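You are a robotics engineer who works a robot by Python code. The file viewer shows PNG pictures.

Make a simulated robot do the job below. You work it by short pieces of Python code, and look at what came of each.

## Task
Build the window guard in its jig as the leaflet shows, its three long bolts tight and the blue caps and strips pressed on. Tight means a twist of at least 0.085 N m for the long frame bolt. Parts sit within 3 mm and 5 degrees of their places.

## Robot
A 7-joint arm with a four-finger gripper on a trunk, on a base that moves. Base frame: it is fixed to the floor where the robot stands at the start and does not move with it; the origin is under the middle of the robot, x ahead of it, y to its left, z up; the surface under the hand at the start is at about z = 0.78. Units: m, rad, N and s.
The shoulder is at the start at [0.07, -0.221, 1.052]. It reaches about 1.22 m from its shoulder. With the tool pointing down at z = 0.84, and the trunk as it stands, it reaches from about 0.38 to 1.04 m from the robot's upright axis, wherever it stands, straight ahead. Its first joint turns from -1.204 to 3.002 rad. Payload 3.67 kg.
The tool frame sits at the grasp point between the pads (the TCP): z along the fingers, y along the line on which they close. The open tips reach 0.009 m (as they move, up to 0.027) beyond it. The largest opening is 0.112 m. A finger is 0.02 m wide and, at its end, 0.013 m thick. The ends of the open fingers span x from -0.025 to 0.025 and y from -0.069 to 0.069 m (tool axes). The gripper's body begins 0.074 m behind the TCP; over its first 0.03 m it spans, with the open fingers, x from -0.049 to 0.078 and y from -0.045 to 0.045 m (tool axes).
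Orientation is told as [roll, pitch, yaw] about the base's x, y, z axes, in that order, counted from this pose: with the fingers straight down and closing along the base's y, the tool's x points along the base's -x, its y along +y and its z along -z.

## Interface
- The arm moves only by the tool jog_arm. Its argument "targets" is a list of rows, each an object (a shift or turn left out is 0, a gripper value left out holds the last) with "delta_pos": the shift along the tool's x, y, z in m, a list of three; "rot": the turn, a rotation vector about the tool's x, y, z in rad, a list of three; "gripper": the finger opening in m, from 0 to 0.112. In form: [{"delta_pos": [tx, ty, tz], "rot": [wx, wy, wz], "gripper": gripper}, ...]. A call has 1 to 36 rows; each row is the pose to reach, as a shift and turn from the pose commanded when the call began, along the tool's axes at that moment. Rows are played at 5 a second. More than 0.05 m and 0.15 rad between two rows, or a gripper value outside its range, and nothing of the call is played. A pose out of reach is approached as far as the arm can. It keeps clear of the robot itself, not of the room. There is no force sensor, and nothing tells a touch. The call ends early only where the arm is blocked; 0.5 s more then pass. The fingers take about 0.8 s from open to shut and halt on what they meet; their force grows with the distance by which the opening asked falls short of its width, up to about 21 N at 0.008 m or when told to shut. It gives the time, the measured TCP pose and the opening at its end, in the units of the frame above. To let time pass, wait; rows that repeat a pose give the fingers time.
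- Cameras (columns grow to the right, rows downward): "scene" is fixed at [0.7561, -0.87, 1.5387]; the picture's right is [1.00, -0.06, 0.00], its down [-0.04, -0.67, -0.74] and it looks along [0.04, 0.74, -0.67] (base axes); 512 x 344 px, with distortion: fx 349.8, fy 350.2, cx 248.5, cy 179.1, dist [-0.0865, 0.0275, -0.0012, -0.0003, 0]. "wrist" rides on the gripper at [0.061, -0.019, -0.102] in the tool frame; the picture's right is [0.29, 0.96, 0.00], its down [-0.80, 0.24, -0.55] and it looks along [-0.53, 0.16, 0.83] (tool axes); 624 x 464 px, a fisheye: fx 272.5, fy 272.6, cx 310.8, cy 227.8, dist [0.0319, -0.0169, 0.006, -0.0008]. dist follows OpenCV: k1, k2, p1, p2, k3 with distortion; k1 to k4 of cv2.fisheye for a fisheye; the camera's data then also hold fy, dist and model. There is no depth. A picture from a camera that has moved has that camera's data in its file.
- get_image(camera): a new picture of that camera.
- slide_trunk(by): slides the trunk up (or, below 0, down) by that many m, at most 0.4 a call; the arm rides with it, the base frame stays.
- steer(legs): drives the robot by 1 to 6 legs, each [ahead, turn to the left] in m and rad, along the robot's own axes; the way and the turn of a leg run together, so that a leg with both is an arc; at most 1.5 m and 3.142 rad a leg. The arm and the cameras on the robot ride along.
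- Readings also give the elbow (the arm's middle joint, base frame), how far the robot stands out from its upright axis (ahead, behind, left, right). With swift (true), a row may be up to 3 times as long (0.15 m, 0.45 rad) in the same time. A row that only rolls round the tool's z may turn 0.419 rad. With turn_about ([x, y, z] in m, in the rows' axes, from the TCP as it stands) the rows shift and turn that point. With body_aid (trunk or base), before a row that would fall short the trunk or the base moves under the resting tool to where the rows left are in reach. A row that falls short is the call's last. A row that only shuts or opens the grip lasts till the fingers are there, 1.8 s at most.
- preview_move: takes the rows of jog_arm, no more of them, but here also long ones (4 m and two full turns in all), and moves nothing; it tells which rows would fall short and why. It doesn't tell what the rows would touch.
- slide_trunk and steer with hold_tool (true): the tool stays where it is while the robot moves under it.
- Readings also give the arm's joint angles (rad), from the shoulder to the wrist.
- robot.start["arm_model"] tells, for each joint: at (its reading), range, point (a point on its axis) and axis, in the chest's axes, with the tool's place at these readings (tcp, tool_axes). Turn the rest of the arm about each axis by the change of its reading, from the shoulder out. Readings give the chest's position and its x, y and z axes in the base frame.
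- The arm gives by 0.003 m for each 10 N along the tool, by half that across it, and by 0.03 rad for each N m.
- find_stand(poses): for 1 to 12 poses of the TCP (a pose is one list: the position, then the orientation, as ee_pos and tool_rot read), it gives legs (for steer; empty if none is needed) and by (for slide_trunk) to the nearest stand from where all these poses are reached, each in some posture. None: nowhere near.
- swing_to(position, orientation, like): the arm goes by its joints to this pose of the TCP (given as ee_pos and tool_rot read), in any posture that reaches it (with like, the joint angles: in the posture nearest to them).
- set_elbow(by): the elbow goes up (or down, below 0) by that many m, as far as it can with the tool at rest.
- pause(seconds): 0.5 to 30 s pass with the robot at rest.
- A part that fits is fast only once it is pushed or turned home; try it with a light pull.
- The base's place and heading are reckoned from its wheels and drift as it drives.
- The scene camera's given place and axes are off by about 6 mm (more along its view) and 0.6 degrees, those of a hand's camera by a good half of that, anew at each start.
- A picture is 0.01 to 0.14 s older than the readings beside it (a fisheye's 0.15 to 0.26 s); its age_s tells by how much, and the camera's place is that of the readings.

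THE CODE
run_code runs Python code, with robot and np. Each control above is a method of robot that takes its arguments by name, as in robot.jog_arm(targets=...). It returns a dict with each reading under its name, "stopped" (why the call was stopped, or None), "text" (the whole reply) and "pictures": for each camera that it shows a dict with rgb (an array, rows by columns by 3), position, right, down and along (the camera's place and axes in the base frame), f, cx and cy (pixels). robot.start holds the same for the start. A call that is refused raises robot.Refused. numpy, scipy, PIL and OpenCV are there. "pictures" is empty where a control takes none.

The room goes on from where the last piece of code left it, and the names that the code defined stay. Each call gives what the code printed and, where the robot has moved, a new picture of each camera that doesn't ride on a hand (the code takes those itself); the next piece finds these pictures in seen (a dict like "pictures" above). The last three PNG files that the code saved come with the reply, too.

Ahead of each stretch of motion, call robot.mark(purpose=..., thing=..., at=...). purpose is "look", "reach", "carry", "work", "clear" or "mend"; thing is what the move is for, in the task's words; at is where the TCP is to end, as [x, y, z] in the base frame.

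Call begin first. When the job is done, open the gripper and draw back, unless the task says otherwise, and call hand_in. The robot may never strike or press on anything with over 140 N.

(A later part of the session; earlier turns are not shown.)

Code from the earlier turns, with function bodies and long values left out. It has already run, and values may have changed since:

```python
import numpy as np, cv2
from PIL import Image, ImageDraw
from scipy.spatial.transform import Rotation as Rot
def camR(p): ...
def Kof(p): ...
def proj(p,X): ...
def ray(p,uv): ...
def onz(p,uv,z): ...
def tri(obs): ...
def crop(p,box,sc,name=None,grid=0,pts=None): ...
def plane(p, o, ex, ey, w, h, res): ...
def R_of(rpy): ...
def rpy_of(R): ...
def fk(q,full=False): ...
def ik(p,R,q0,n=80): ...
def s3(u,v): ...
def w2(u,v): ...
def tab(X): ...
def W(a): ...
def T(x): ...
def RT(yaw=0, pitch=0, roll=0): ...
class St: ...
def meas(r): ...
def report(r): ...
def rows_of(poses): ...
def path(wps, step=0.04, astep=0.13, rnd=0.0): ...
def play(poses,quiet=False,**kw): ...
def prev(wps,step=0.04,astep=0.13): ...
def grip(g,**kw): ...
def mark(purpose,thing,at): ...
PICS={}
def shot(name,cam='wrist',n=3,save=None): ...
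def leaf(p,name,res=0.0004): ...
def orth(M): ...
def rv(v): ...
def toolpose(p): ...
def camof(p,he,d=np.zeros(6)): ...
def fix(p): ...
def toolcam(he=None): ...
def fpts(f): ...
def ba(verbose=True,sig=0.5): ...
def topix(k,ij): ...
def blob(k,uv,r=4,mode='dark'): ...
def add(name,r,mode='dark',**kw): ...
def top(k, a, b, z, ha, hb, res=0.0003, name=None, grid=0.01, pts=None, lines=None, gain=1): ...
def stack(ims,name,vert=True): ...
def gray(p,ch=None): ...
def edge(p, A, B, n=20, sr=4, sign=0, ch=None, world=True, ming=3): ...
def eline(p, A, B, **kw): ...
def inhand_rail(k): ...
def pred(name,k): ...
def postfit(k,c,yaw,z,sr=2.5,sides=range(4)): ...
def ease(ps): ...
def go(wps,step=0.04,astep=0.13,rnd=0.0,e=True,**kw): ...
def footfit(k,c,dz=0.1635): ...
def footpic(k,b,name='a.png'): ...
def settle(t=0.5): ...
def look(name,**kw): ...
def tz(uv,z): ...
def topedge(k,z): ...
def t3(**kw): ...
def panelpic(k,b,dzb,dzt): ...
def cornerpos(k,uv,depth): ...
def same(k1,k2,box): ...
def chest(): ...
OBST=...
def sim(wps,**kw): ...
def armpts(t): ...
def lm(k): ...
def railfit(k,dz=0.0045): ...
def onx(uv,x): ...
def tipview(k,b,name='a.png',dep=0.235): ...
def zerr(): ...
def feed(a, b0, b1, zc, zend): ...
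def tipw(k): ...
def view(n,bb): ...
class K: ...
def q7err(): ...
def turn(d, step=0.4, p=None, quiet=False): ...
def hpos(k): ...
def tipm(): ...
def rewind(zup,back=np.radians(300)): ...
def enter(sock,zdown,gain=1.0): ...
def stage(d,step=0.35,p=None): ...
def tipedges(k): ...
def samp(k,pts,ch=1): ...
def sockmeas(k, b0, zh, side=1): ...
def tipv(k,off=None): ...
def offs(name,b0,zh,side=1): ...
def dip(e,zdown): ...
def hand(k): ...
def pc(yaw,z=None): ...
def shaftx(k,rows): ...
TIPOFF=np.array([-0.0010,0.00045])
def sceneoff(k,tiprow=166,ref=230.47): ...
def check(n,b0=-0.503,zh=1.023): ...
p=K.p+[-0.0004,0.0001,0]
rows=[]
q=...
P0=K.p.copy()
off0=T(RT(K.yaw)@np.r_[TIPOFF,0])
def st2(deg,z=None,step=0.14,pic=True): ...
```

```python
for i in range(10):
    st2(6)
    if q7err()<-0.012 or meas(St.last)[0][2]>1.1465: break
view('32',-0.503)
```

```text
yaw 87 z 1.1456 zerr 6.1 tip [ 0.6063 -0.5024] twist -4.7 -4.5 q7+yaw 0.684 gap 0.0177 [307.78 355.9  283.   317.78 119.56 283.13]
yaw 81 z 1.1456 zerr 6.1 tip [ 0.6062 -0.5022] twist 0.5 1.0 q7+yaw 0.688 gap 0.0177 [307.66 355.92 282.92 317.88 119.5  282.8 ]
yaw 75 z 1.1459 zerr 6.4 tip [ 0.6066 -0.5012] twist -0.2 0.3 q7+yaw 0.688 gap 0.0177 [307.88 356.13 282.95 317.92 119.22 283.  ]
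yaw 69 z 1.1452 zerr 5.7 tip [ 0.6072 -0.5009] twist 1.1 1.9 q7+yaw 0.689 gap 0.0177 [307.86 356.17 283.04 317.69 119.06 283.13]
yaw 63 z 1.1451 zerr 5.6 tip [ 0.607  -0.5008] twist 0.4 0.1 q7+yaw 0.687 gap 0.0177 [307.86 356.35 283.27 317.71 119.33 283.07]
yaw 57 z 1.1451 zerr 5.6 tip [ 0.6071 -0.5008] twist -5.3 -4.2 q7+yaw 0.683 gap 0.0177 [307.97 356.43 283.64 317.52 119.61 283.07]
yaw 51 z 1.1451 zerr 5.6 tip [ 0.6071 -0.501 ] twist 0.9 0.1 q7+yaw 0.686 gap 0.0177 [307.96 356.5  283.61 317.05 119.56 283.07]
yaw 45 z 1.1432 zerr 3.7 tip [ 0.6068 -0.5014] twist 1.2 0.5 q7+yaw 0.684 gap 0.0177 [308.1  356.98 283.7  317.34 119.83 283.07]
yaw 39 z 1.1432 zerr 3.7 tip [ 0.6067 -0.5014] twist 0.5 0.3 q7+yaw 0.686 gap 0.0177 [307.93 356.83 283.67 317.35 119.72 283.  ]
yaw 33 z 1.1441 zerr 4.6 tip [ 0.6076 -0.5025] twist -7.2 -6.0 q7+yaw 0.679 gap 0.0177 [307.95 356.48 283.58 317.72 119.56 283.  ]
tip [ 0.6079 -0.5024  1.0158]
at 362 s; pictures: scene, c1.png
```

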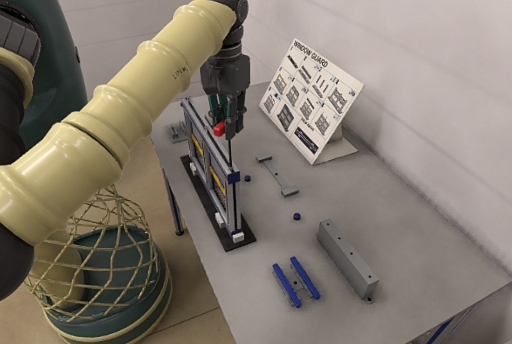

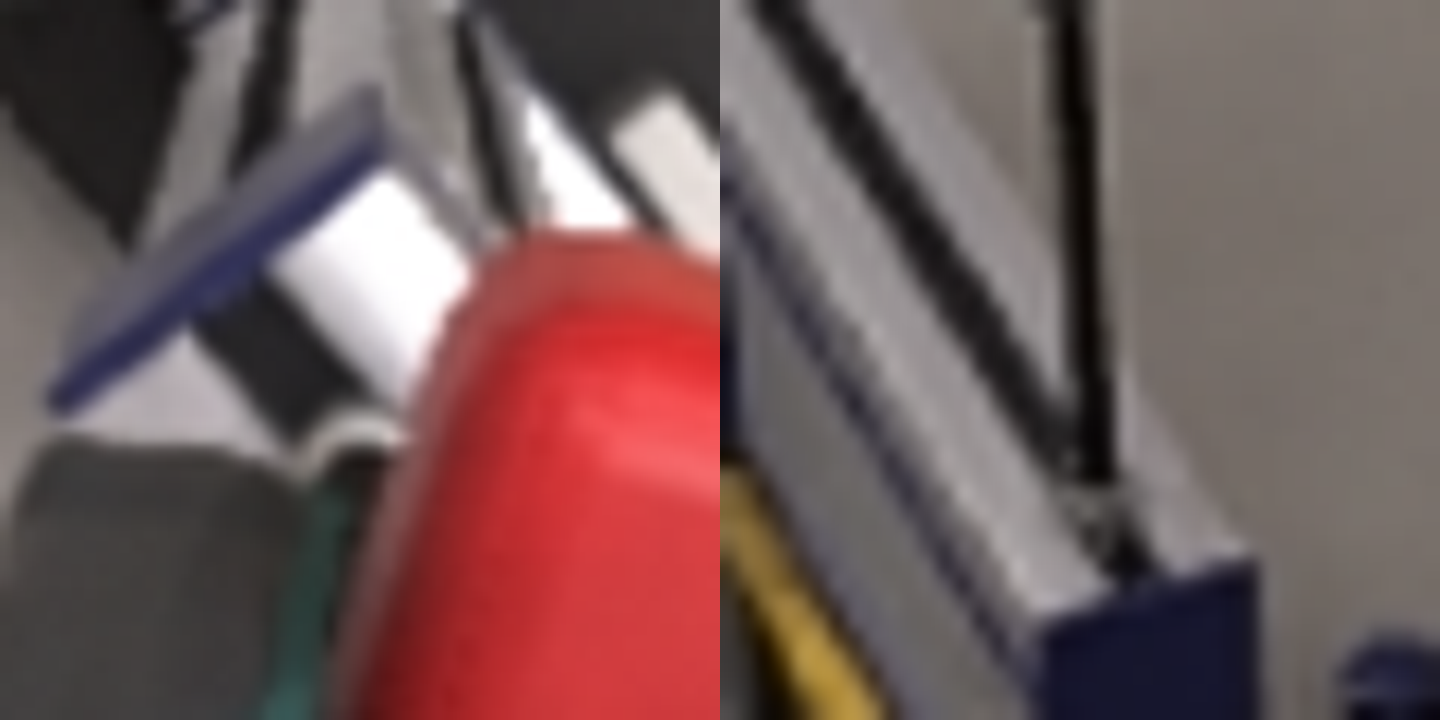

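```python
st2(-8)
st2(0.01,z=1.1358)
h0=hpos('kk')[1]; z0=meas(St.last)[0][2]
for i in range(5):
    st2(4)
    rise=(meas(St.last)[0][2]-z0)*1000+(hpos('kk')[1]-h0)/0.7; print('   rise',round(rise,2))
    if q7err()<-0.012 or rise>1.0: break
view('33',-0.503)
```

```text
yaw 41 z 1.1441 zerr 4.6 tip [ 0.6073 -0.5024] twist -1.6 -0.3 q7+yaw 0.685 gap 0.0177 [308.15 356.95 283.74 317.5  119.83 283.13]
yaw 41 z 1.1440 zerr 8.2 tip [ 0.6075 -0.5029] twist -0.8 -0.4 q7+yaw 0.684 gap 0.0177 [308.16 356.99 283.72 317.6  119.89 283.13]
yaw 37 z 1.1414 zerr 5.6 tip [ 0.6078 -0.5018] twist 1.4 1.7 q7+yaw 0.685 gap 0.0177 [307.88 356.93 283.69 317.81 119.78 283.4 ]
   rise -2.69
yaw 33 z 1.1413 zerr 5.5 tip [ 0.6081 -0.5021] twist -3.4 -3.8 q7+yaw 0.679 gap 0.0177 [307.78 356.26 283.57 318.07 119.78 283.53]
   rise -3.74
yaw 29 z 1.1413 zerr 5.5 tip [ 0.6077 -0.5024] twist -4.2 -3.7 q7+yaw 0.681 gap 0.0177 [307.86 356.39 283.61 318.47 119.89 283.53]
   rise -3.56
yaw 25 z 1.1430 zerr 7.2 tip [ 0.608  -0.5026] twist 0.0 -0.4 q7+yaw 0.682 gap 0.0177 [307.91 357.74 283.72 318.52 120.   283.6 ]
   rise 0.07
yaw 21 z 1.1424 zerr 6.6 tip [ 0.6068 -0.5024] twist -7.8 -8.1 q7+yaw 0.675 gap 0.0177 [     307.94 25722181.61      283.66      318.38      119.94      283.47]
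   rise 36745462.14
tip [ 0.6075 -0.5025  1.015 ]
at 366 s; pictures: scene, c1.png
```

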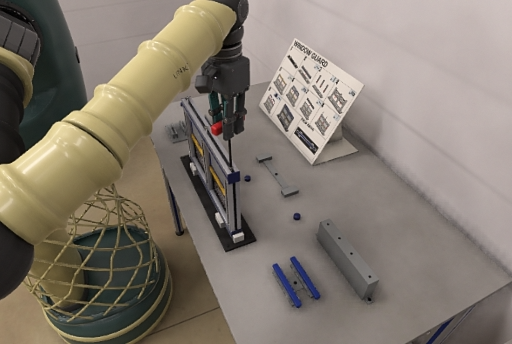

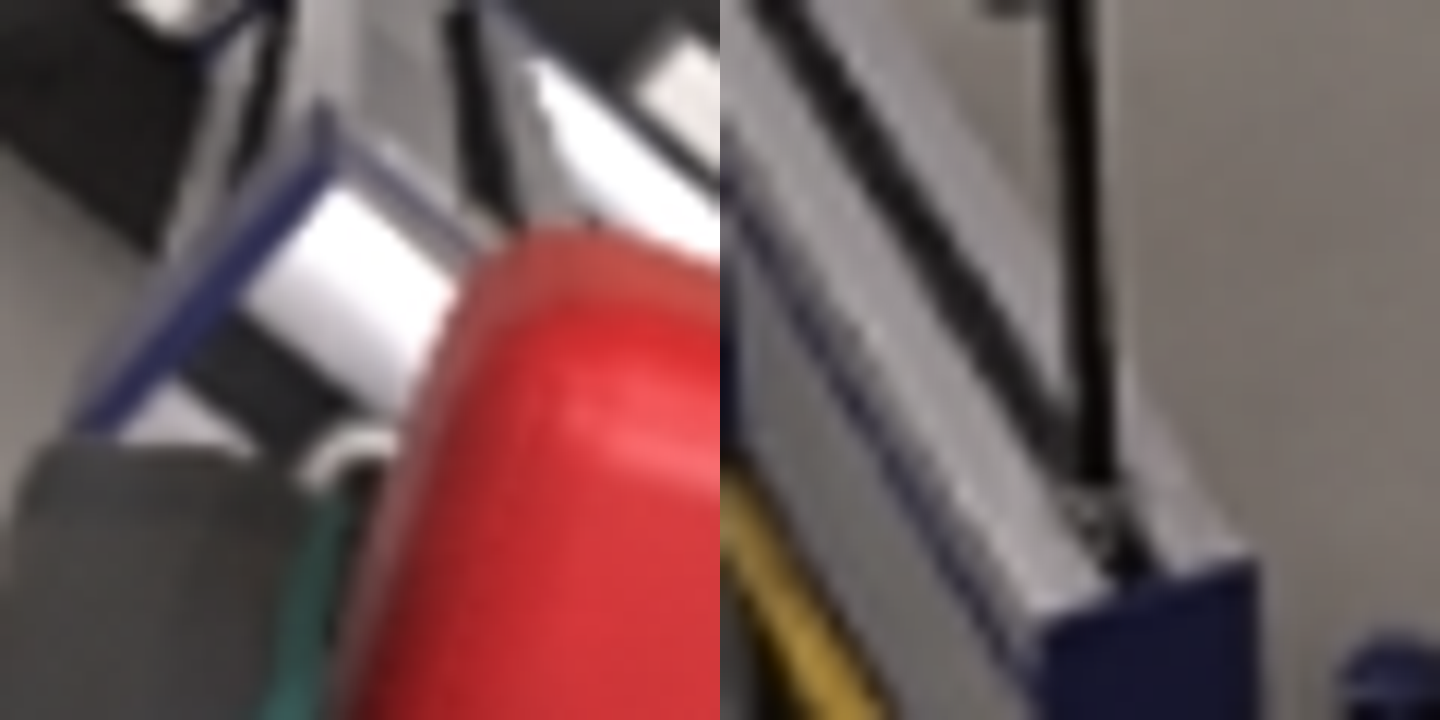

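```python
OBST.clear(); OBST.update({'postL':(0.607,-0.1635,1.03,0.02),'postM':(0.607,-0.3335,1.03,0.02),'postR':(0.607,-0.5035,1.03,0.02)})
mark('carry','hex key',[0.6085,-0.3335,1.18])
y=K.yaw+np.radians(4); p=K.p.copy()
rows=[]
for z in (1.141,1.148,1.160):
    q=p.copy(); q[2]=z; rows.append([W(q),RT(y),0.0])
Y1=np.radians(224); n=13; A=q.copy(); B=np.array([0.6085,-0.3335,1.180])
for i in range(1,n+1):
    s=i/n; u=s*s*(3-2*s)*0.6+0.4*s
    pp=A+(B-A)*u; pp[2]=A[2]+(B[2]-A[2])*min(1,s*3)
    rows.append([W(pp),RT(y+(Y1-y)*u),0.0])
r=play(rows,swift=True); K.yaw=Y1; K.p=B
look('m1',n=12); shot('sm1','scene',12)
print(hpos('m1'),tipedges('m1'))
print(PICS['m1']['rgb'][134:146,304:315,0].astype(int))
ims=[]
for k in ('k5','k26','m1'):
    im=crop(PICS[k],(296,120,324,150),17); ImageDraw.Draw(im).text((4,4),k,fill=(0,255,0)); ims.append(im)
stack(ims,'c1.png',vert=False)
crop(PICS['m1'],(0,0,624,464),2,'c2.png')
```

```text
t 369.5 stop None pos(T) [ 0.6069 -0.3343  1.1817] err mm [-1.6 -0.8  1.7] rot err mrad [0.1 4.2 4.6] gap 0.0177 q [2.316, 1.299, 1.115, 2.416, -1.244, -1.609, -2.834] trunk [-0.718, 0.122]
[307.14 355.8  282.75 318.16 118.78 284.  ] [137.9  136.63 308.25 307.72]
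[[198 201 212 191 166 145 137 150 177 182 169]
 [198 193 196 194 186 173 166 167 167 156 154]
 [200 195 191 181 169 148 131 118 103 123 147]
 [208 202 199 196 178 128  77  56  68 122 153]
 [208 208 204 195 156  99  58  62  95 137 158]
 [176 203 197 161 106  65  56  81 121 148 160]
 [109 136 144 121  76  53  60  91 134 154 159]
 [ 63  78  91  84  65  55  66  99 140 156 158]
 [ 52  58  65  62  57  57  75 112 143 156 156]
 [ 52  56  61  58  52  56  84 124 145 153 152]
 [ 52  54  60  59  52  58  88 128 146 150 149]
 [ 53  54  58  56  55  65  96 133 147 147 148]]
at 370 s; pictures: scene, c1.png, c2.png
```

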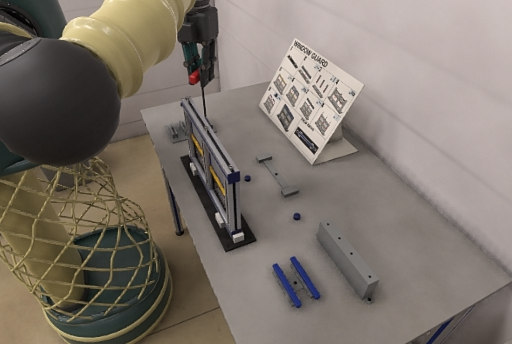

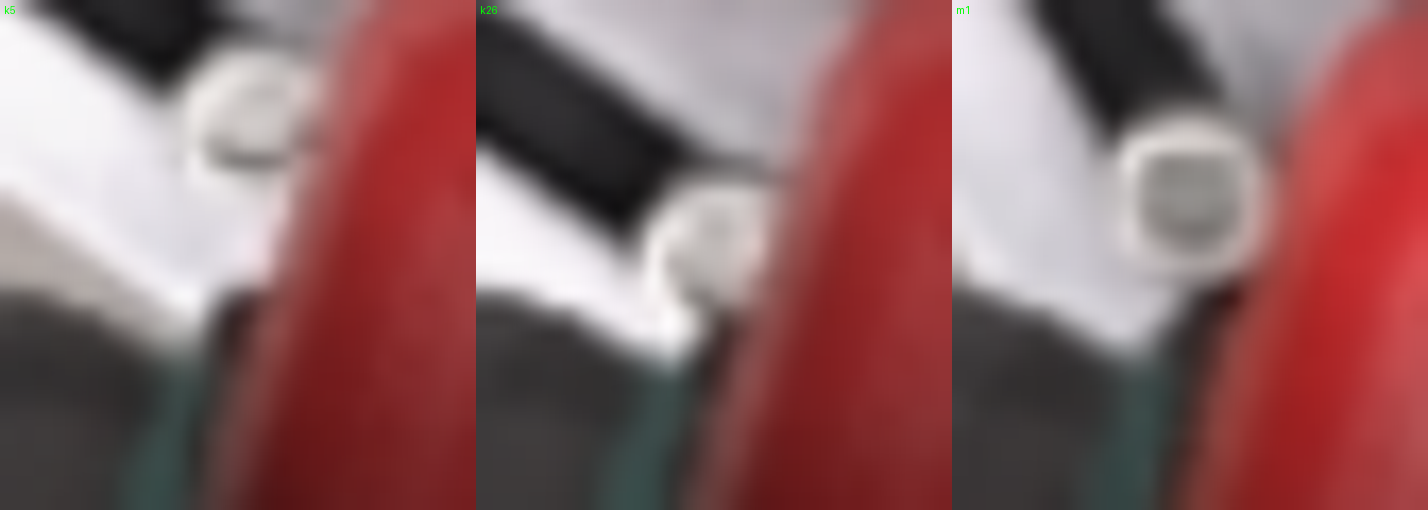

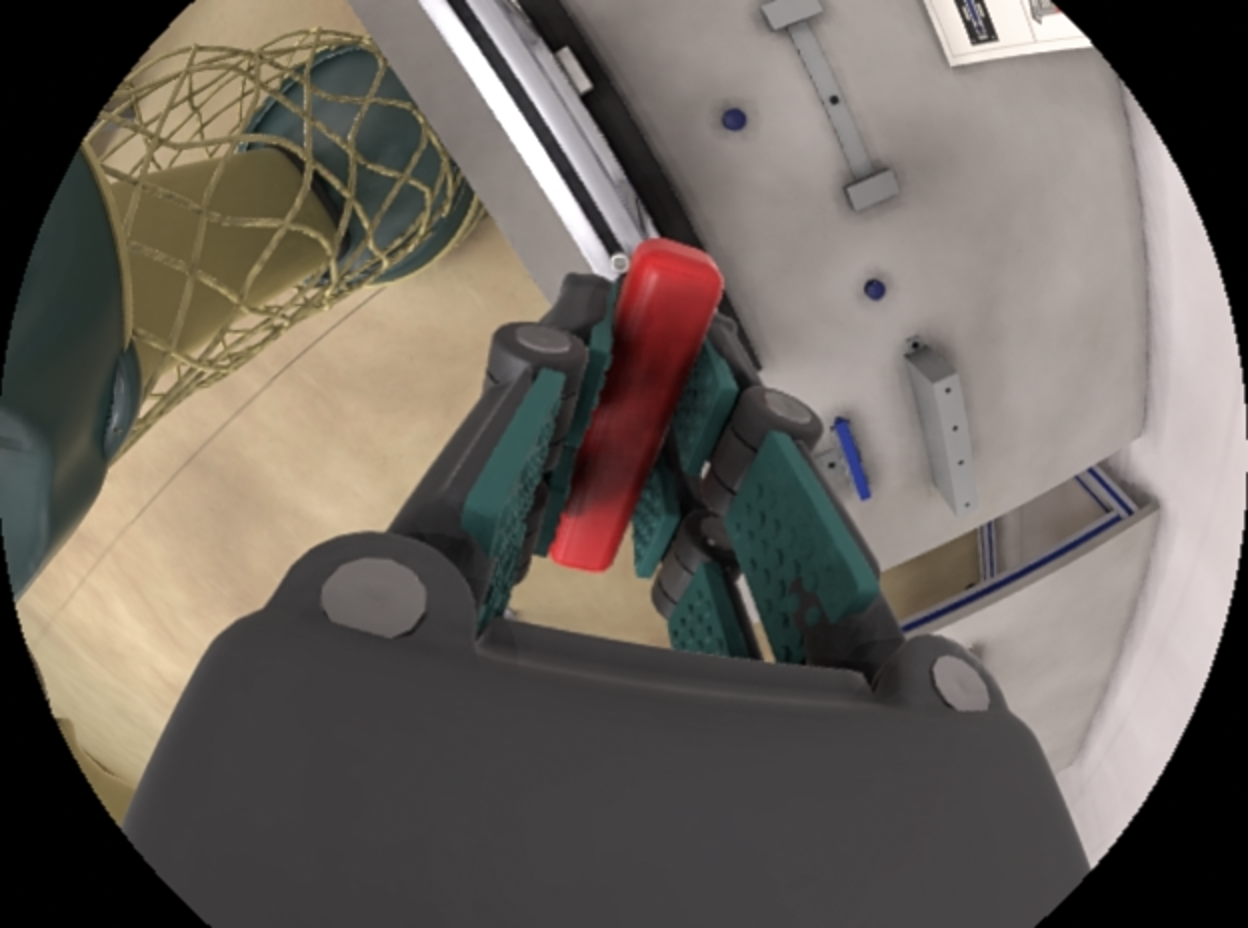

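```python
p=PICS['m1']; t,R=toolpose(p)
def tipoff(k,uv,kd):
    p=PICS[k]; t,R=toolpose(p)
    f=lambda o: proj(p,t+R@np.array([o[0],o[1],kd]))[0]-np.array(uv)
    from scipy.optimize import least_squares
    return least_squares(f,[0,0],x_scale=1e-3).x
print(tipoff('m1',(311.0,138.9),0.124)*1000, tipoff('k5',(309.9,139.0),0.132)*1000, tipoff('k26',(310.85,140.2),0.1277)*1000)
sock=T(onz(p,(309.7,131.2),1.0258)); print('sock',sock, sockmeas('m1',-0.333,1.0258))
cm=proj(PICS['sm1'],W([0.607,-0.333,1.0258]))[0]; print(cm, proj(PICS['sm1'],t+R@np.array([0,0,0.124])))
crop(PICS['sm1'],(int(cm[0])-14,int(cm[1])-26,int(cm[0])+14,int(cm[1])+10),24,'c1.png')
g=PICS['sm1']['rgb'].mean(2); x=int(cm[0]); y=int(cm[1])
print(x-6,y-22); print(g[y-22:y+6,x-6:x+7].astype(int))
```

```text
[ 1.4659 -0.3903] [-1.0936  0.0242] [-0.786   0.7758]
sock [ 0.6065 -0.3327  1.0258] [ 0.6063 -0.3321]
[205.7439 126.3222] [[204.8955 116.0165]]
199 104
[[143 142 144 155  41  13 124 146 142 141 140 140 139]
 [142 141 143 152  77  18 119 148 141 140 139 139 139]
 [141 142 144 150  86  14  93 149 142 139 138 138 138]
 [142 142 143 149 103  14  75 150 142 139 138 138 137]
 [143 143 143 147 115  13  50 151 140 138 137 137 135]
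 [141 143 142 145 135  17  36 151 140 137 135 135 134]
 [137 142 141 143 140  19  35 151 139 136 136 135 134]
 [138 140 141 143 154  23  31 139 139 136 135 134 134]
 [138 140 141 143 155  23  30 135 141 136 135 135 134]
 [138 141 140 143 154  35  27 126 140 136 135 134 134]
 [138 139 140 142 153  62  26 116 143 135 134 133 133]
 [125 140 141 142 151  79  19  90 141 134 133 132 132]
 [ 75 142 142 142 141  92  40 105 135 132 131 132 131]
 [ 46 116 141 141 143 118  67 102 127 133 128 124 126]
 [ 30  58 125 144 145 142  70  68  99 124 127 122 122]
 [ 36  28  86 138 144 144 115  61  69 111 125 119 117]
 [ 59  34  49 112 140 144 141  92  49  87 112 114 115]
 [104  55  29  55 134 141 145 125  62  55 102 108 111]
 [133  85  38  26  97 142 141 140 109  57  79 109 107]
 [142 119  62  29  38 129 141 145 144  78  47  95 110]
 [142 142  95  40  25  67 141 140 145 123  59  59 114]
 [140 142 126  64  30  35 115 138 154 141 101  54  32]
 [145 142 142 109  38  69  80  88 108 124 136  82  30]
 [142 143 140 132  67  75 111  99  93 115 136 132  47]
 [121 145 140 135 110  67  78  77  82 111 126 143  95]
 [110 140 144 136 125  94  73 101  73 109 123 145 136]
 [ 93 118 141 139 124 117  96 109  40  76 122 145 138]
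 [ 80  98 131 139 137 134 126 103  33  21 110 132 138]]
at 370 s; pictures: c1.png
```

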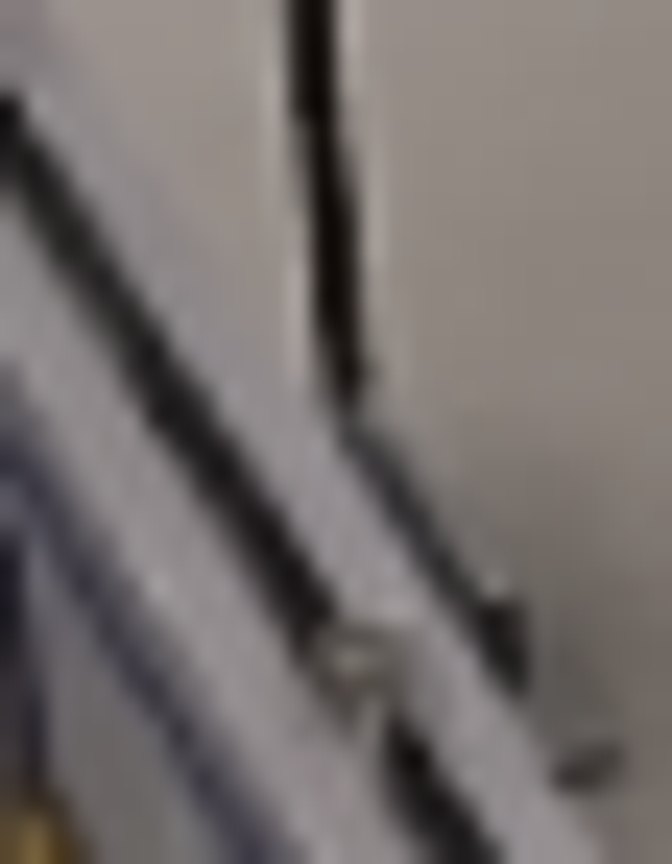

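```python
KD=0.125; TIPOFF=tipoff('m1',(311.0,138.9),KD); print(TIPOFF)
mark('work','middle long bolt',[0.608,-0.3335,1.144])
e=sock[:2]-tipv('m1')[:2]; print(e*1000)
K.p=np.array([K.p[0]+e[0],K.p[1]+e[1],1.1533])
go([(K.p,RT(K.yaw),0.0)],step=0.02)
def sline(k,b0,zh):
    # scene: shaft line against the head's place
    p=PICS[k]; c=proj(p,W([0.6065,b0,zh]))[0]; g=p['rgb'].astype(float).mean(2)
    rows=int(c[1])-np.arange(12,30,3); xs=[]
    for y in rows:
        x0=int(c[0])-7; v=g[y,x0:x0+12]; m=v.argmin(); w=np.clip(min(v[max(m-2,0)],v[min(m+2,11)])-v,0,None); w[:max(m-2,0)]=0; w[m+3:]=0
        xs.append((w*np.arange(x0,x0+12)).sum()/w.sum())
    f=np.polyfit(rows,xs,1); return c[0]-np.polyval(f,c[1])
def check(n,b0,zh,pause=True,ref=('k7','k28')):
    if pause: St.last=robot.pause(seconds=0.5)
    shot(n,n=8); shot('s'+n,'scene',8)
    s=sockmeas(n,b0,zh)+[0.0002,-0.0006]; t=tipv(n); e=s-t[:2]
    print(n,'sock',s,'off mm',(e*1000).round(2),'along scene %.2f'%(1000*(e@[0.934,-0.356])),'scene px %.2f'%sline('s'+n,b0,zh),'z %.4f zerr %.1f'%(meas(St.last)[0][2],zerr()*1000),hpos(n))
    ims=[]
    for k in ref+(n,):
        im=crop(PICS[k],(298,124,322,148),20); ImageDraw.Draw(im).text((4,4),k,fill=(0,255,0)); ims.append(im)
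    stack(ims,'c1.png',vert=False); return e
e=check('m2',-0.3327,1.0258,ref=('k7','m1'))
```

```text
[ 0.0012 -0.0003]
[-1.3299  0.0769]
t 370.9 stop None pos(T) [ 0.6053 -0.3332  1.1554] err mm [-1.8  0.2  2.1] rot err mrad [0.8 4.9 1.6] gap 0.0177 q [2.286, 1.306, 1.082, 2.436, -1.297, -1.574, -2.824] trunk [-0.718, 0.122]
m2 sock [ 0.607  -0.3337] off mm [ 0.52 -1.41] along scene 0.98 scene px 0.25 z 1.1558 zerr 2.5 [307.18 355.78 282.7  318.14 118.83 284.  ]
at 371 s; pictures: scene, c1.png
```

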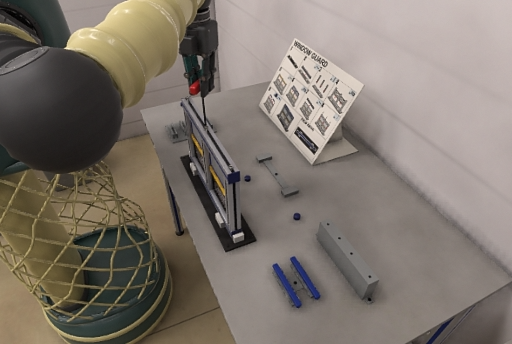

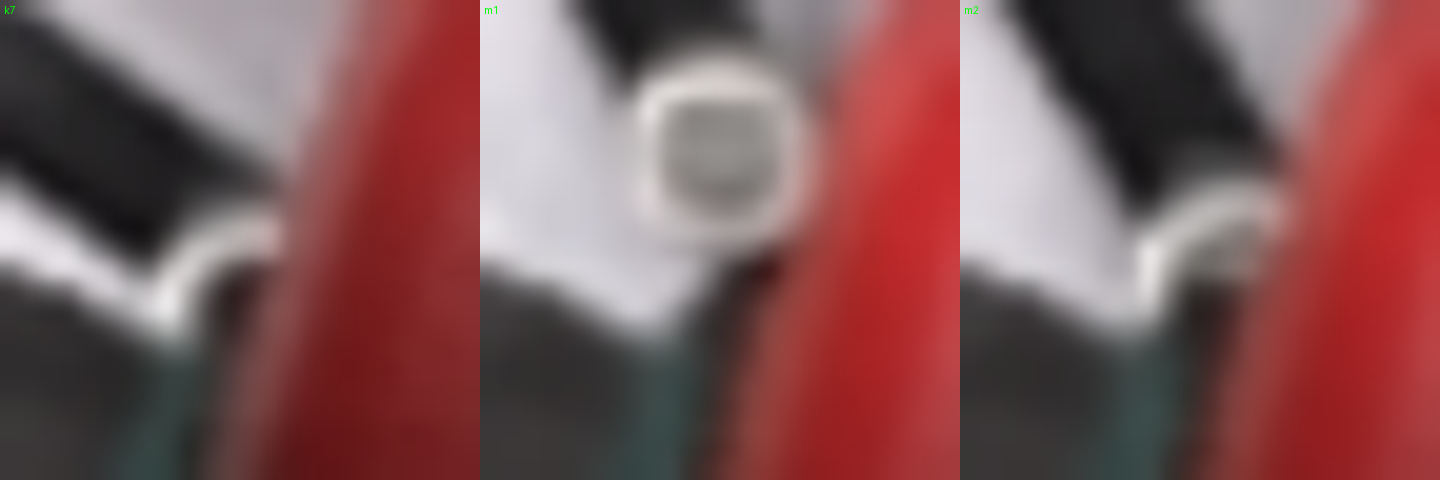

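```python
print(np.arange(304,316)); print(PICS['m2']['rgb'][130:143,304:316,1].astype(int))
print(PICS['m1']['rgb'][124:138,303:316,1].astype(int))
print(T(onz(PICS['m2'],(311.1,137.4),1.0258)), tipoff('m2',(310.3,140.1),KD)*1000)
TIPOFF=tipoff('m2',(310.3,140.1),KD); print(tipv('m2'))
im=top('m2',0.607,-0.333,1.0258,0.009,0.009,res=0.00003,grid=0.002,pts=[tipv('m2')]); im.save('a.png')
im=top('m1',0.607,-0.333,1.0258,0.009,0.009,res=0.00003,grid=0.002,pts=[tipv('m1')]); im.save('b.png')
stack([Image.open('a.png'),Image.open('b.png')],'c1.png',vert=False)
import os; os.remove('a.png'); os.remove('b.png')
```

```text
[304 305 306 307 308 309 310 311 312 313 314 315]
[[ 76  30  26  29  31  33  33  29  40  89 118 112]
 [106  43  21  28  39  52  56  52  51  62  90  97]
 [136  76  25  24  49  68  79  83  81  74  81  85]
 [160 112  44  34  74 110 137 148 143 124  98  81]
 [175 140  81  80 130 166 180 174 161 150 110  78]
 [181 160 133 156 184 184 162 137 124 127  97  70]
 [185 168 168 222 190 141 114 115 110  94  74  61]
 [190 173 177 224 160 107 101 110 107  82  66  56]
 [192 187 190 209 125  61  52  61  74  69  62  52]
 [161 183 181 173  97  42  34  44  64  65  59  49]
 [102 126 132 112  66  40  36  45  66  64  54  43]
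 [ 60  76  88  76  58  45  39  49  65  62  51  40]
 [ 50  60  72  71  63  49  44  55  64  60  48  37]]
[[ 55  28  31  35  38  39  39  56  97 140 140 132 134]
 [ 89  34  27  35  48  55  59  61  79 125 132 125 125]
 [124  59  29  49  77 101 114 116 111 118 123 118 114]
 [159  98  57 105 142 169 185 182 165 143 125 110 103]
 [179 127 111 189 216 210 205 202 195 181 144 105  90]
 [186 160 169 222 176 142 141 146 149 162 160 116  86]
 [189 179 184 203 156 135 136 138 139 154 170 132  94]
 [193 186 188 193 154 142 143 143 141 147 164 134  96]
 [196 190 193 199 148 133 137 136 131 136 161 132  94]
 [199 192 198 209 161 132 120 115 121 142 160 124  85]
 [199 193 195 205 184 159 138 131 142 162 147 106  75]
 [200 194 188 190 187 179 166 158 157 146 112  82  66]
 [203 196 190 186 175 163 141 123 104  73  68  65  60]
 [210 205 198 194 191 173 123  69  38  29  56  63  56]]
[ 0.6069 -0.333   1.0258] [-0.1257  0.0774]
[ 0.6058 -0.3335  1.0312]
at 371 s; pictures: c1.png
```

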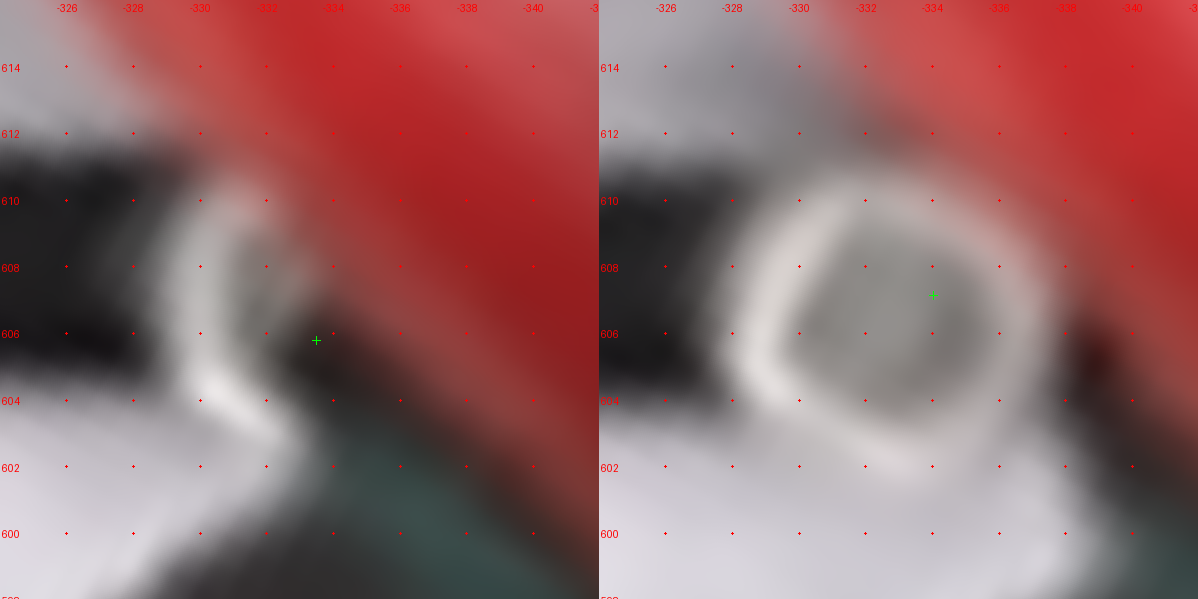

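```python
def dip(e,z1,zs=None):
    p=K.p.copy(); p[:2]+=np.clip(e,-0.003,0.003); n=max(2,int(round((p[2]-z1)/0.003)))
    rows=[]
    for z in np.linspace(p[2]-0.001,z1,n+1):
        q=p.copy(); q[2]=z; rows.append([W(q),RT(K.yaw),0.0])
    play(rows,quiet=True); K.p=q
dip(np.array([0.0010,0.0]),1.1435)
e=check('m3',-0.3327,1.0258,ref=('k7','m2'))
```

```text
m3 sock [ 0.6069 -0.3339] off mm [ 0.22 -0.18] along scene 0.27 scene px -0.27 z 1.1499 zerr 6.4 [307.17 355.7  282.75 318.11 118.61 284.  ]
at 373 s; pictures: scene, c1.png
```

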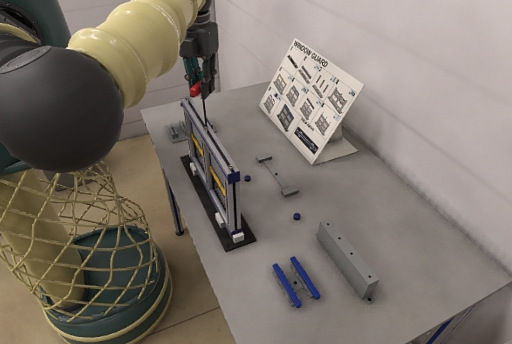

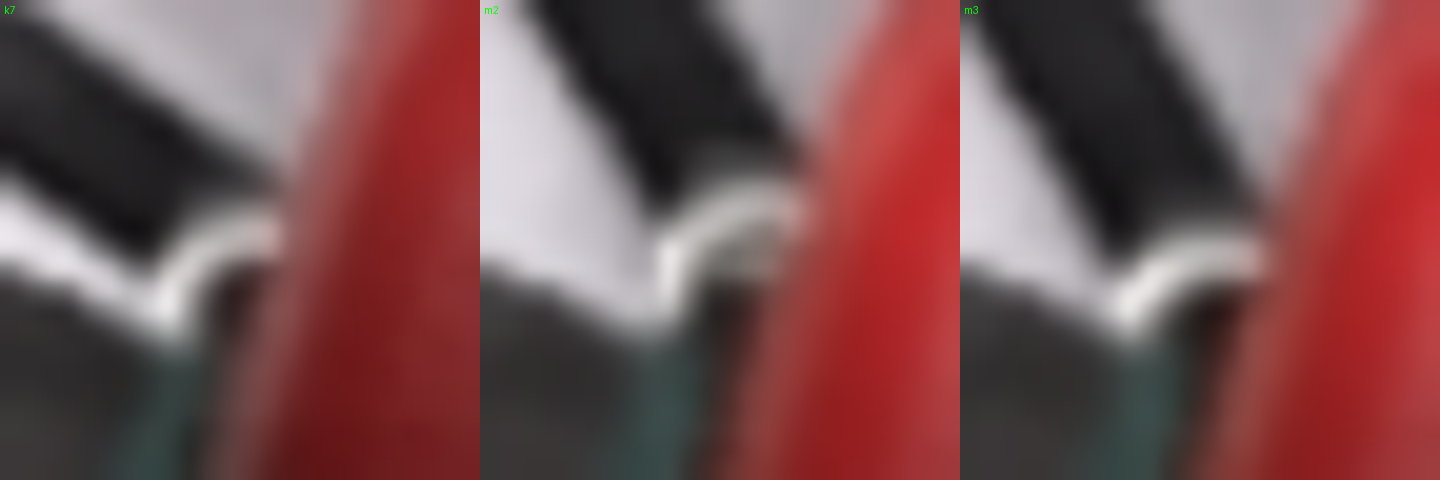

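```python
def setP():
    global P0,off0
    P0=K.p.copy(); off0=T(RT(K.yaw)@np.r_[TIPOFF,0])
setP()
TIPOFF=np.zeros(2); setP()
def roll(deg,step=0.40,pic=True):
    d=np.radians(deg); n=int(np.ceil(abs(d)/step))
    rows=[[W(K.p),RT(K.yaw-d*(i+1)/n),0.0] for i in range(n)]
    r=play(rows,quiet=True); K.yaw-=d
    h=None
    if pic: shot('kk',n=3); h=hpos('kk')
    print('yaw %.0f z %.4f zerr %.1f tip'%(np.degrees(K.yaw),meas(r)[0][2],zerr()*1000),tipm()[:2],'twist %.1f'%(q7err()*1000),'q7 %.3f'%r['joint angles'][6],'q7+yaw %.3f'%(r['joint angles'][6]+K.yaw),'gap',r['finger_gap'],h)
    return r
st2(24,z=1.1442)
roll(66,0.3)
if meas(St.last)[0][2]<1.1492: roll(105); roll(105)
shot('sm4','scene',8); shot('m4',n=4)
cm=proj(PICS['sm1'],W([0.607,-0.333,1.0258]))[0]
ims=[crop(PICS[k],(int(cm[0])-7,int(cm[1])-8,int(cm[0])+8,int(cm[1])+10),16) for k in ('sm1','sm3','sm4')]+[crop(PICS['m4'],(298,124,322,148),12)]
stack(ims,'c1.png',vert=False)
```

```text
yaw 200 z 1.1497 zerr 5.5 tip [ 0.6068 -0.3334] twist 0.5 -0.8 q7+yaw 1.088 gap 0.0177 [307.66 355.72 282.61 318.71 119.89 284.  ]
yaw 134 z 1.1495 zerr 5.3 tip [ 0.607  -0.3334] twist -3.3 q7 -1.258 q7+yaw 1.081 gap 0.0177 [307.81 355.92 282.78 319.97 116.89 284.  ]
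at 375 s; pictures: scene, c1.png
```

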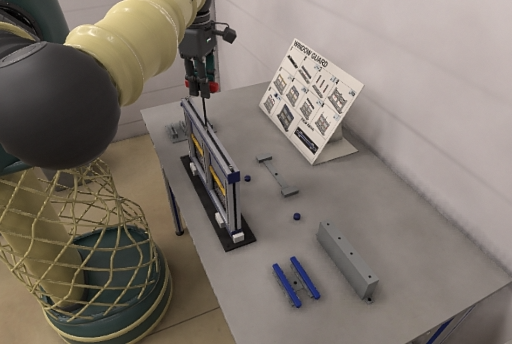

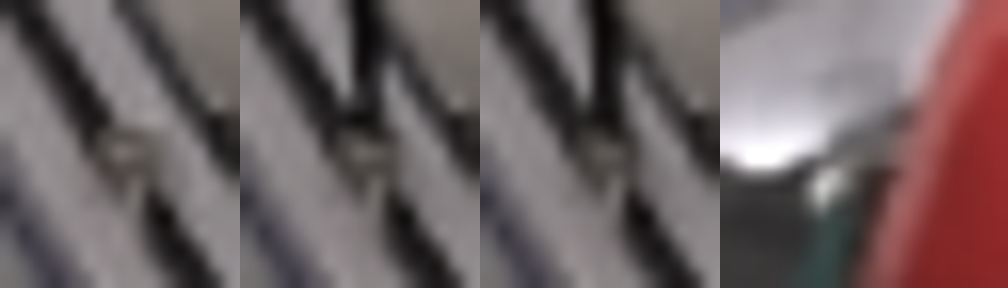

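```python
print(St.last['text'])
for j in robot.start['arm_model']['joints'] if 'joints' in robot.start['arm_model'] else []: print(j['range'])
shot('sm4','scene',16); shot('m4',n=8)
g=PICS['sm4']['rgb'].mean(2); print(np.arange(201,211)); 
for y in range(119,132): print(y,g[y,201:211].astype(int), PICS['sm3']['rgb'].mean(2)[y,201:211].astype(int), PICS['sm2']['rgb'].mean(2)[y,201:211].astype(int),PICS['sm1']['rgb'].mean(2)[y,201:211].astype(int))
print(proj(PICS['sm4'],W(tipv('m4'))),tipv('m4'))
im=PICS['m4']['rgb'].astype(float); red=(im[...,0]-0.5*(im[...,1]+im[...,2]))/(im.sum(2)/3+20)
for k in ('k5','k16','k26','k31','k33','m1','m4'):
    im=PICS[k]['rgb'].astype(float); red=(im[...,0]-0.5*(im[...,1]+im[...,2]))/(im.sum(2)/3+20)
    v=red[260:300,283:298]; print(k,np.mean([260+np.where(v[:,i]>0.35)[0][-1] for i in range(v.shape[1])]))
```

```text
clock: 375.1
ee_pos: [0.6855, -0.0961, 1.1495]
tool_rot: [-0.006, 0.001, 2.706]
finger_gap: 0.0177
joint angles: [2.307, 1.306, 1.04, 2.44, -1.316, -1.552, -1.258]
elbow: [0.5884, -0.5692, 1.3698]
joints allow a turn about the tool's z of: [4.189, -1.745]
trunk travel left (down, up): [-0.718, 0.122]
robot x, y, heading: [0.1429, 0.0207, 0.364]
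stands out: [0.542, 0.28, 0.3, 0.8]
chest position: [0.142, 0.0259, 1.27]
chest axes: [[0.9344, 0.3563, 0.0005], [-0.3563, 0.9344, 0.0001], [-0.0004, -0.0003, 1.0]]
[201 202 203 204 205 206 207 208 209 210]
119 [ 87 137 143  99  13  24  77 113 126 120] [ 87 138 145 117  17  24  75 114 125 120] [ 86 136 150  24  15  61  73 111 124 120] [ 86 138 144 144 115  61  69 111 125 119]
120 [ 50 111 141 118  17  24  60  89 113 114] [ 50 112 142 129  19  19  54  88 113 114] [ 48 112 147  36  21  74  54  87 113 114] [ 49 112 140 144 141  92  49  87 112 114]
121 [ 30  59 136 128  19  28  57  60 101 109] [ 28  56 137 138  20  30  60  56 100 110] [ 29  56 139  58  29 101  67  56 101 109] [ 29  55 134 141 145 125  62  55 102 108]
122 [ 37  33  98 140  22  41  96  66  84 109] [ 37  27  99 144  24  47 107  58  79 109] [ 38  27 100  79  26 100 112  57  79 109] [ 38  26  97 142 141 140 109  57  79 109]
123 [ 60  33  47 127  21  40 122  82  58  94] [ 62  30  39 132  47  49 133  79  47  95] [ 62  30  39  85  24  94 147  79  47  95] [ 62  29  38 129 141 145 144  78  47  95]
124 [ 77  35  36  72  25  32 108 125  70  62] [ 94  44  30  69  47  38 121 126  60  61] [ 96  43  28  23   7  65 145 121  58  61] [ 95  40  25  67 141 140 145 123  59  59]
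125 [122  60  34  37  21  25  95 139  99  56] [122  61  34  28  15  31 105 142 101  55] [124  65  38  28  27  76 127 139 100  55] [126  64  30  35 115 138 154 141 101  54]
126 [138 108  39  53  57  38  64 122 131  82] [138 109  38  61  60  40  67 122 136  83] [140 109  39  60  72  65  71 118 131  80] [142 109  38  69  80  88 108 124 136  82]
127 [137 132  67  62  86  84  63 106 133 127] [138 132  64  69  99  89  80 112 135 129] [137 131  66  62  93  86  78 113 131 124] [140 132  67  75 111  99  93 115 136 132]
128 [134 133 110  67  73  75  70 104 122 130] [136 135 110  67  73  71  74 110 125 133] [137 133 107  63  64  71  76 108 126 131] [140 135 110  67  78  77  82 111 126 143]
129 [136 132 122  91  69 103  67 103 117 129] [138 134 124  92  66  99  71 109 121 132] [142 135 122  90  70 100  72 107 121 132] [144 136 125  94  73 101  73 109 123 145]
130 [134 136 122 113  96 110  34  74 117 129] [134 137 122 116  91 105  42  75 120 132] [139 138 122  99  88 111  42  75 120 131] [141 139 124 117  96 109  40  76 122 145]
131 [129 138 135 128 119  99  25  22 104 124] [130 138 135 132 119 104  35  22 108 129] [130 138 136 131 113 104  34  21 108 129] [131 139 137 134 126 103  33  21 110 132]
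[[206.2186 126.7357]] [ 0.608  -0.3335  1.0245]
k5 274.3333333333333
k16 276.06666666666666
k26 280.2
k31 283.0
k33 283.4
m1 285.06666666666666
m4 286.26666666666665
at 375 s; pictures: none, as the robot has not moved
```

```python
def hpos(k):
    im=PICS[k]['rgb'].astype(float); red=(im[...,0]-0.5*(im[...,1]+im[...,2]))/(im.sum(2)/3+20)
    v=red[260:310,283:298]; out=[]
    for i in range(v.shape[1]):
        j=np.where(v[:,i]>0.45)[0][-1]; out.append(260+j+(v[j,i]-0.45)/(v[j,i]-v[j+1,i]))
    return round((np.mean(out)-274.5)/1.45,1)   # slide in mm
print([hpos(k) for k in ('k5','k16','k26','m1','m3','m4')])
roll(105); roll(120)
shot('sm5','scene',8); shot('m5',n=4)
ims=[crop(PICS[k],(int(cm[0])-7,int(cm[1])-8,int(cm[0])+8,int(cm[1])+10),16) for k in ('sm1','sm3','sm4','sm5')]+[crop(PICS['m5'],(298,124,322,148),12)]
stack(ims,'c1.png',vert=False)
```

```text
[np.float64(-0.1), np.float64(1.2), np.float64(4.0), np.float64(7.3), np.float64(7.3), np.float64(8.0)]
yaw 29 z 1.1486 zerr 4.4 tip [ 0.6078 -0.3336] twist 0.1 q7 0.574 q7+yaw 1.080 gap 0.0177 6.8
yaw -91 z 1.1461 zerr 1.9 tip [ 0.6067 -0.334 ] twist 0.7 q7 2.662 q7+yaw 1.074 gap 0.0177 7.3
at 378 s; pictures: scene, c1.png
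```

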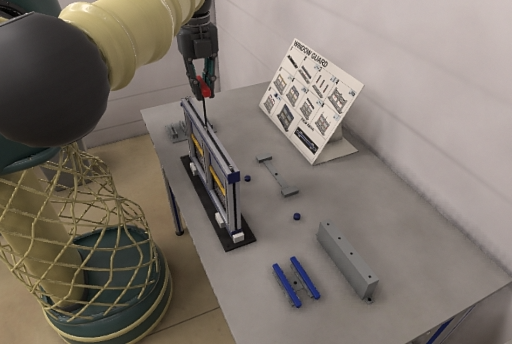

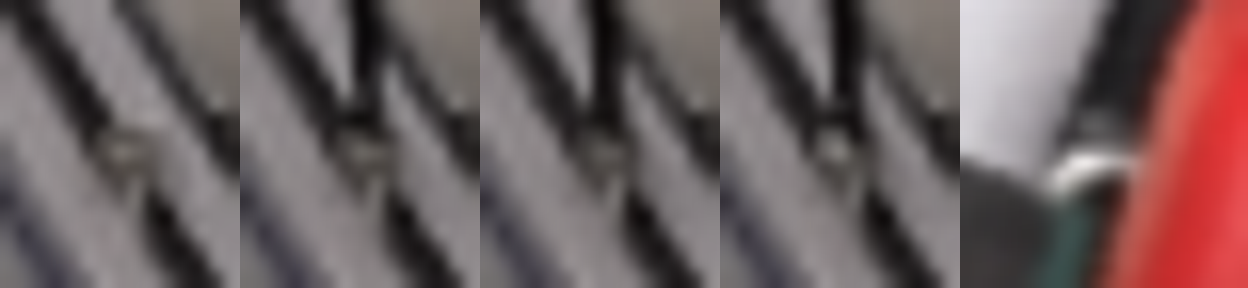

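```python
def meas_off(n,b0,zh):
    St.last=robot.pause(seconds=0.5); shot(n,n=4)
    s=sockmeas(n,b0,zh)+[0.0002,-0.0006]; t=tipv(n); e=s-t[:2]
    print(' ',n,'off mm',(e*1000).round(2),'z %.4f zerr %.1f'%(meas(St.last)[0][2],zerr()*1000),'slide',hpos(n)); return e
def wind(zup,yaw1):
    p=K.p.copy(); p[2]=zup; back=yaw1-K.yaw; n=int(np.ceil(back/0.41))
    rows=[[W((K.p+p)/2),RT(K.yaw),0.0],[W(p),RT(K.yaw),0.0],[W(p),RT(K.yaw),0.0]]
    rows+=[[W(p),RT(K.yaw+back*(i+1)/n),0.0] for i in range(n)]
    play(rows,quiet=True); K.yaw=yaw1; K.p=p
def reenter(n,b0,zh,ztop,yaw1,zpush):
    # ztop: TCP height at which the tip touches the head's top
    wind(ztop+0.0055,yaw1)
    e=meas_off(n+'a',b0,zh)
    for it in range(3):
        z=meas(St.last)[0][2]
        if np.linalg.norm(e)<0.0006 and z<ztop+0.004: break
        p=K.p.copy(); p[:2]+=np.clip(e,-0.003,0.003); p[2]-=np.clip(z-(ztop+0.0022),-0.002,0.006)
        play([[W(p),RT(K.yaw),0.0]],quiet=True); K.p=p
        e=meas_off(n+'b',b0,zh)
        if np.linalg.norm(e)<0.0010: break
    dip(e*0.8,zpush)
    e=meas_off(n+'c',b0,zh)
    ims=[]
    for k in ('m3',n+'a',n+'c'):
        im=crop(PICS[k],(298,124,322,148),20); ImageDraw.Draw(im).text((4,4),k,fill=(0,255,0)); ims.append(im)
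    stack(ims,'c1.png',vert=False)
    return e
TIPOFF=np.array([-0.0001,0.0001])
e=reenter('m6',-0.333,1.025,1.1510,np.radians(222),1.1435)
```

```text
m6a off mm [-0.8  -0.33] z 1.1563 zerr -0.2 slide 7.8
  m6b off mm [ 0.   -1.39] z 1.1537 zerr 0.3 slide 7.8
  m6b off mm [0.21 0.12] z 1.1539 zerr 1.0 slide 7.8
  m6c off mm [0.08 0.09] z 1.1474 zerr 3.9 slide 8.0
at 386 s; pictures: scene, c1.png
```

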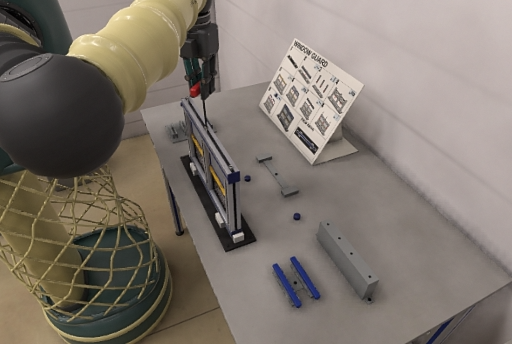

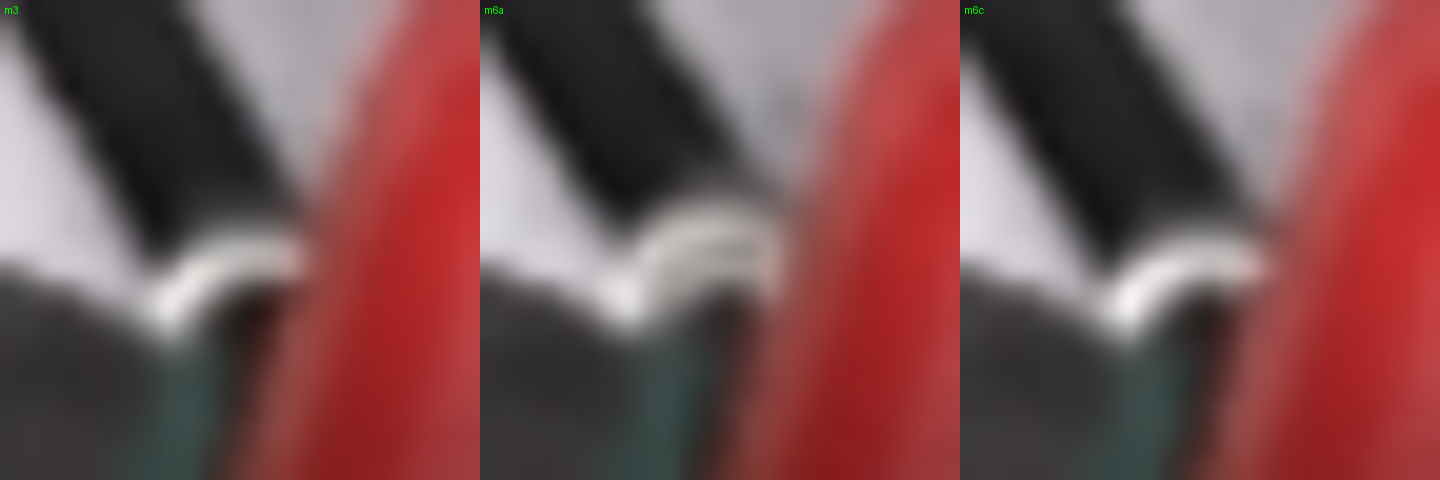

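```python
def stroke(deg,z=None):
    d=np.radians(deg); rows=[]; y=K.yaw
    if z is not None:
        K.p[2]=z; y-=0.14; rows.append([W(K.p),RT(y),0.0])
    rest=d-(K.yaw-y); n=int(np.ceil(rest/0.40))
    rows+=[[W(K.p),RT(y-rest*(i+1)/n),0.0] for i in range(n)]
    r=play(rows,quiet=True); K.yaw-=d; shot('kk',n=2); s=hpos('kk')
    print('yaw %.0f z %.4f Zn %.4f zerr %.1f tip'%(np.degrees(K.yaw),meas(r)[0][2],meas(r)[0][2]+s/1000,zerr()*1000),tipm()[:2],'twist %.1f'%(q7err()*1000),'q7 %.3f'%r['joint angles'][6],'q7+yaw %.3f'%(r['joint angles'][6]+K.yaw),'slide',s)
    return r
stroke(320,1.1425)
e=reenter('m7',-0.333,1.0243,1.1500,np.radians(222),1.1425)
```

```text
yaw -98 z 1.1448 Zn 1.1532 zerr 2.3 tip [ 0.607 -0.334] twist 3.6 q7 2.786 q7+yaw 1.076 slide 8.4
  m7a off mm [1.35 1.9 ] z 1.1548 zerr -0.7 slide 8.8
  m7b off mm [-0.17 -0.71] z 1.1534 zerr 0.5 slide 8.8
  m7c off mm [-0.93  1.01] z 1.1478 zerr 5.3 slide 9.0
at 397 s; pictures: scene, c1.png
```

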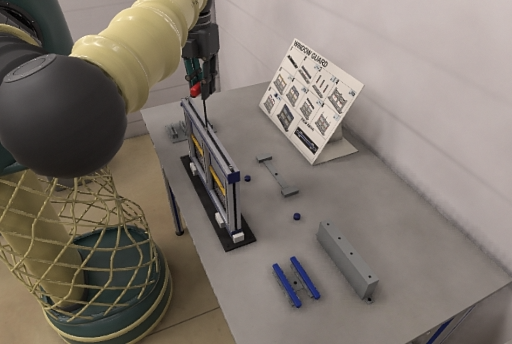

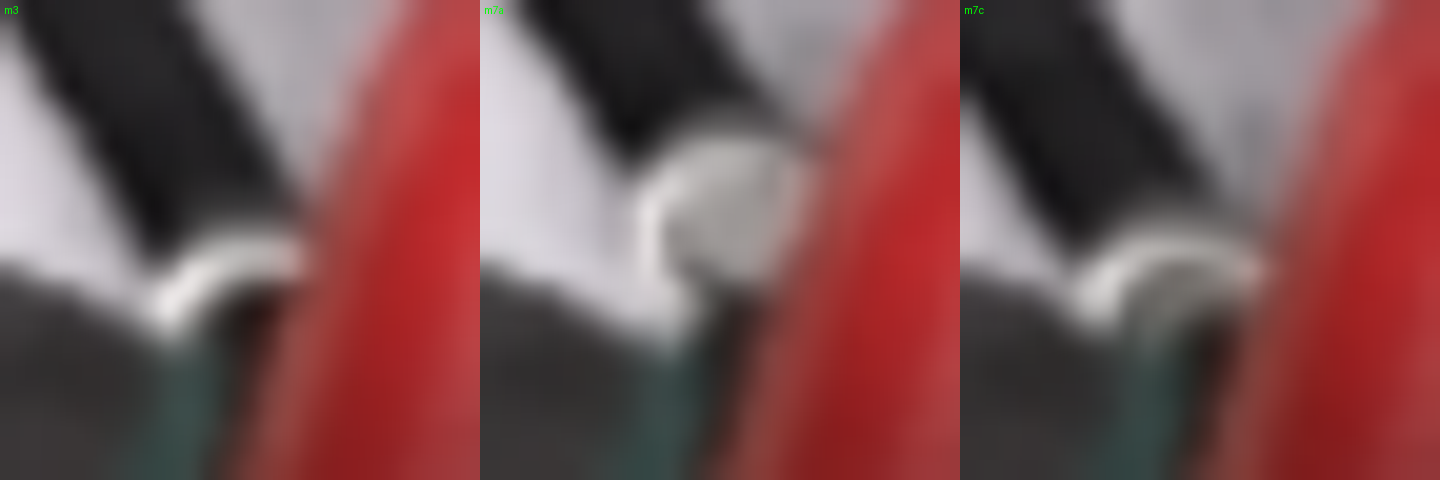

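```python
mark('mend','hex key',[0.608,-0.333,1.152])
def tiptop(k):
    G=PICS[k]['rgb'][...,1].astype(float); out=[]
    for col in (310,311):
        v=G[134:144,col]; lo=v[5:].min(); j=len(v)-1
        while j>0 and v[j-1]<lo+32: j-=1
        hi=v[max(j-3,0):j].max(); th=(lo+min(hi,170))/2; i=j
        while i>0 and v[i-1]<th: i-=1
        while v[i]>th: i+=1
        out.append(134+i-(th-v[i])/(v[i-1]-v[i]))
    return min(out)
def off2(k,b0,zh,ref=None,mmpx=2.2):
    p=PICS[k]; t,R=toolpose(p); kd=0.132-hpos(k)/1000
    yt=tiptop(k); tip=T(onz(p,(310.5,yt+2.6),t[2]-kd))
    up=T(R@np.array([0.96,-0.29,0]))[:2]; up/=np.linalg.norm(up)
    s=sockmeas(k,b0,zh)+[0.0002,-0.0006]; eu=(s-tip[:2])@up
    if ref is None or 's'+k not in PICS: return round(yt,2),round(eu*1000,2)
    el=(sline('s'+k,b0,zh)-ref)*mmpx/1000
    e=np.linalg.solve(np.array([up,[0.934,-0.356]]),[eu,el])
    return e
for k in ('m2','m3','m6a','m6b','m6c','m7a','m7b','m7c'): print(k,off2(k,-0.333,1.025))
print([round(sline(k,-0.3327,1.0258),2) for k in ('sm2','sm3','sm4','sm5')],[round(sline(k,-0.333,1.025),2) for k in ('sm2','sm3','sm4','sm5')])
p=K.p+[0,0,0.009]; q=p+[-0.0011,0.0017,0]
play([[W(p),RT(K.yaw),0.0],[W(q),RT(K.yaw),0.0]],quiet=True); K.p=q
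e=check('m8',-0.333,1.0243,ref=('m3','m6a')); print(off2('m8',-0.333,1.0243), sline('sm8',-0.333,1.025))
```

```text
m2 (np.float64(137.06), np.float64(-0.24))
m3 (np.float64(137.56), np.float64(-0.22))
m6a (np.float64(137.82), np.float64(-0.61))
m6b (np.float64(137.8), np.float64(0.27))
m6c (np.float64(137.9), np.float64(0.22))
m7a (np.float64(137.71), np.float64(2.17))
m7b (np.float64(138.64), np.float64(-0.01))
m7c (np.float64(138.56), np.float64(0.91))
[np.float64(0.25), np.float64(-0.27), np.float64(-0.36), np.float64(-0.44)] [np.float64(0.28), np.float64(-0.24), np.float64(-0.33), np.float64(-0.41)]
m8 sock [ 0.6069 -0.3328] off mm [ 0.5 -1.2] along scene 0.89 scene px -0.18 z 1.1507 zerr -0.8 9.1
(np.float64(139.09), np.float64(0.08)) -0.17129022317126896
at 398 s; pictures: scene, c1.png
```

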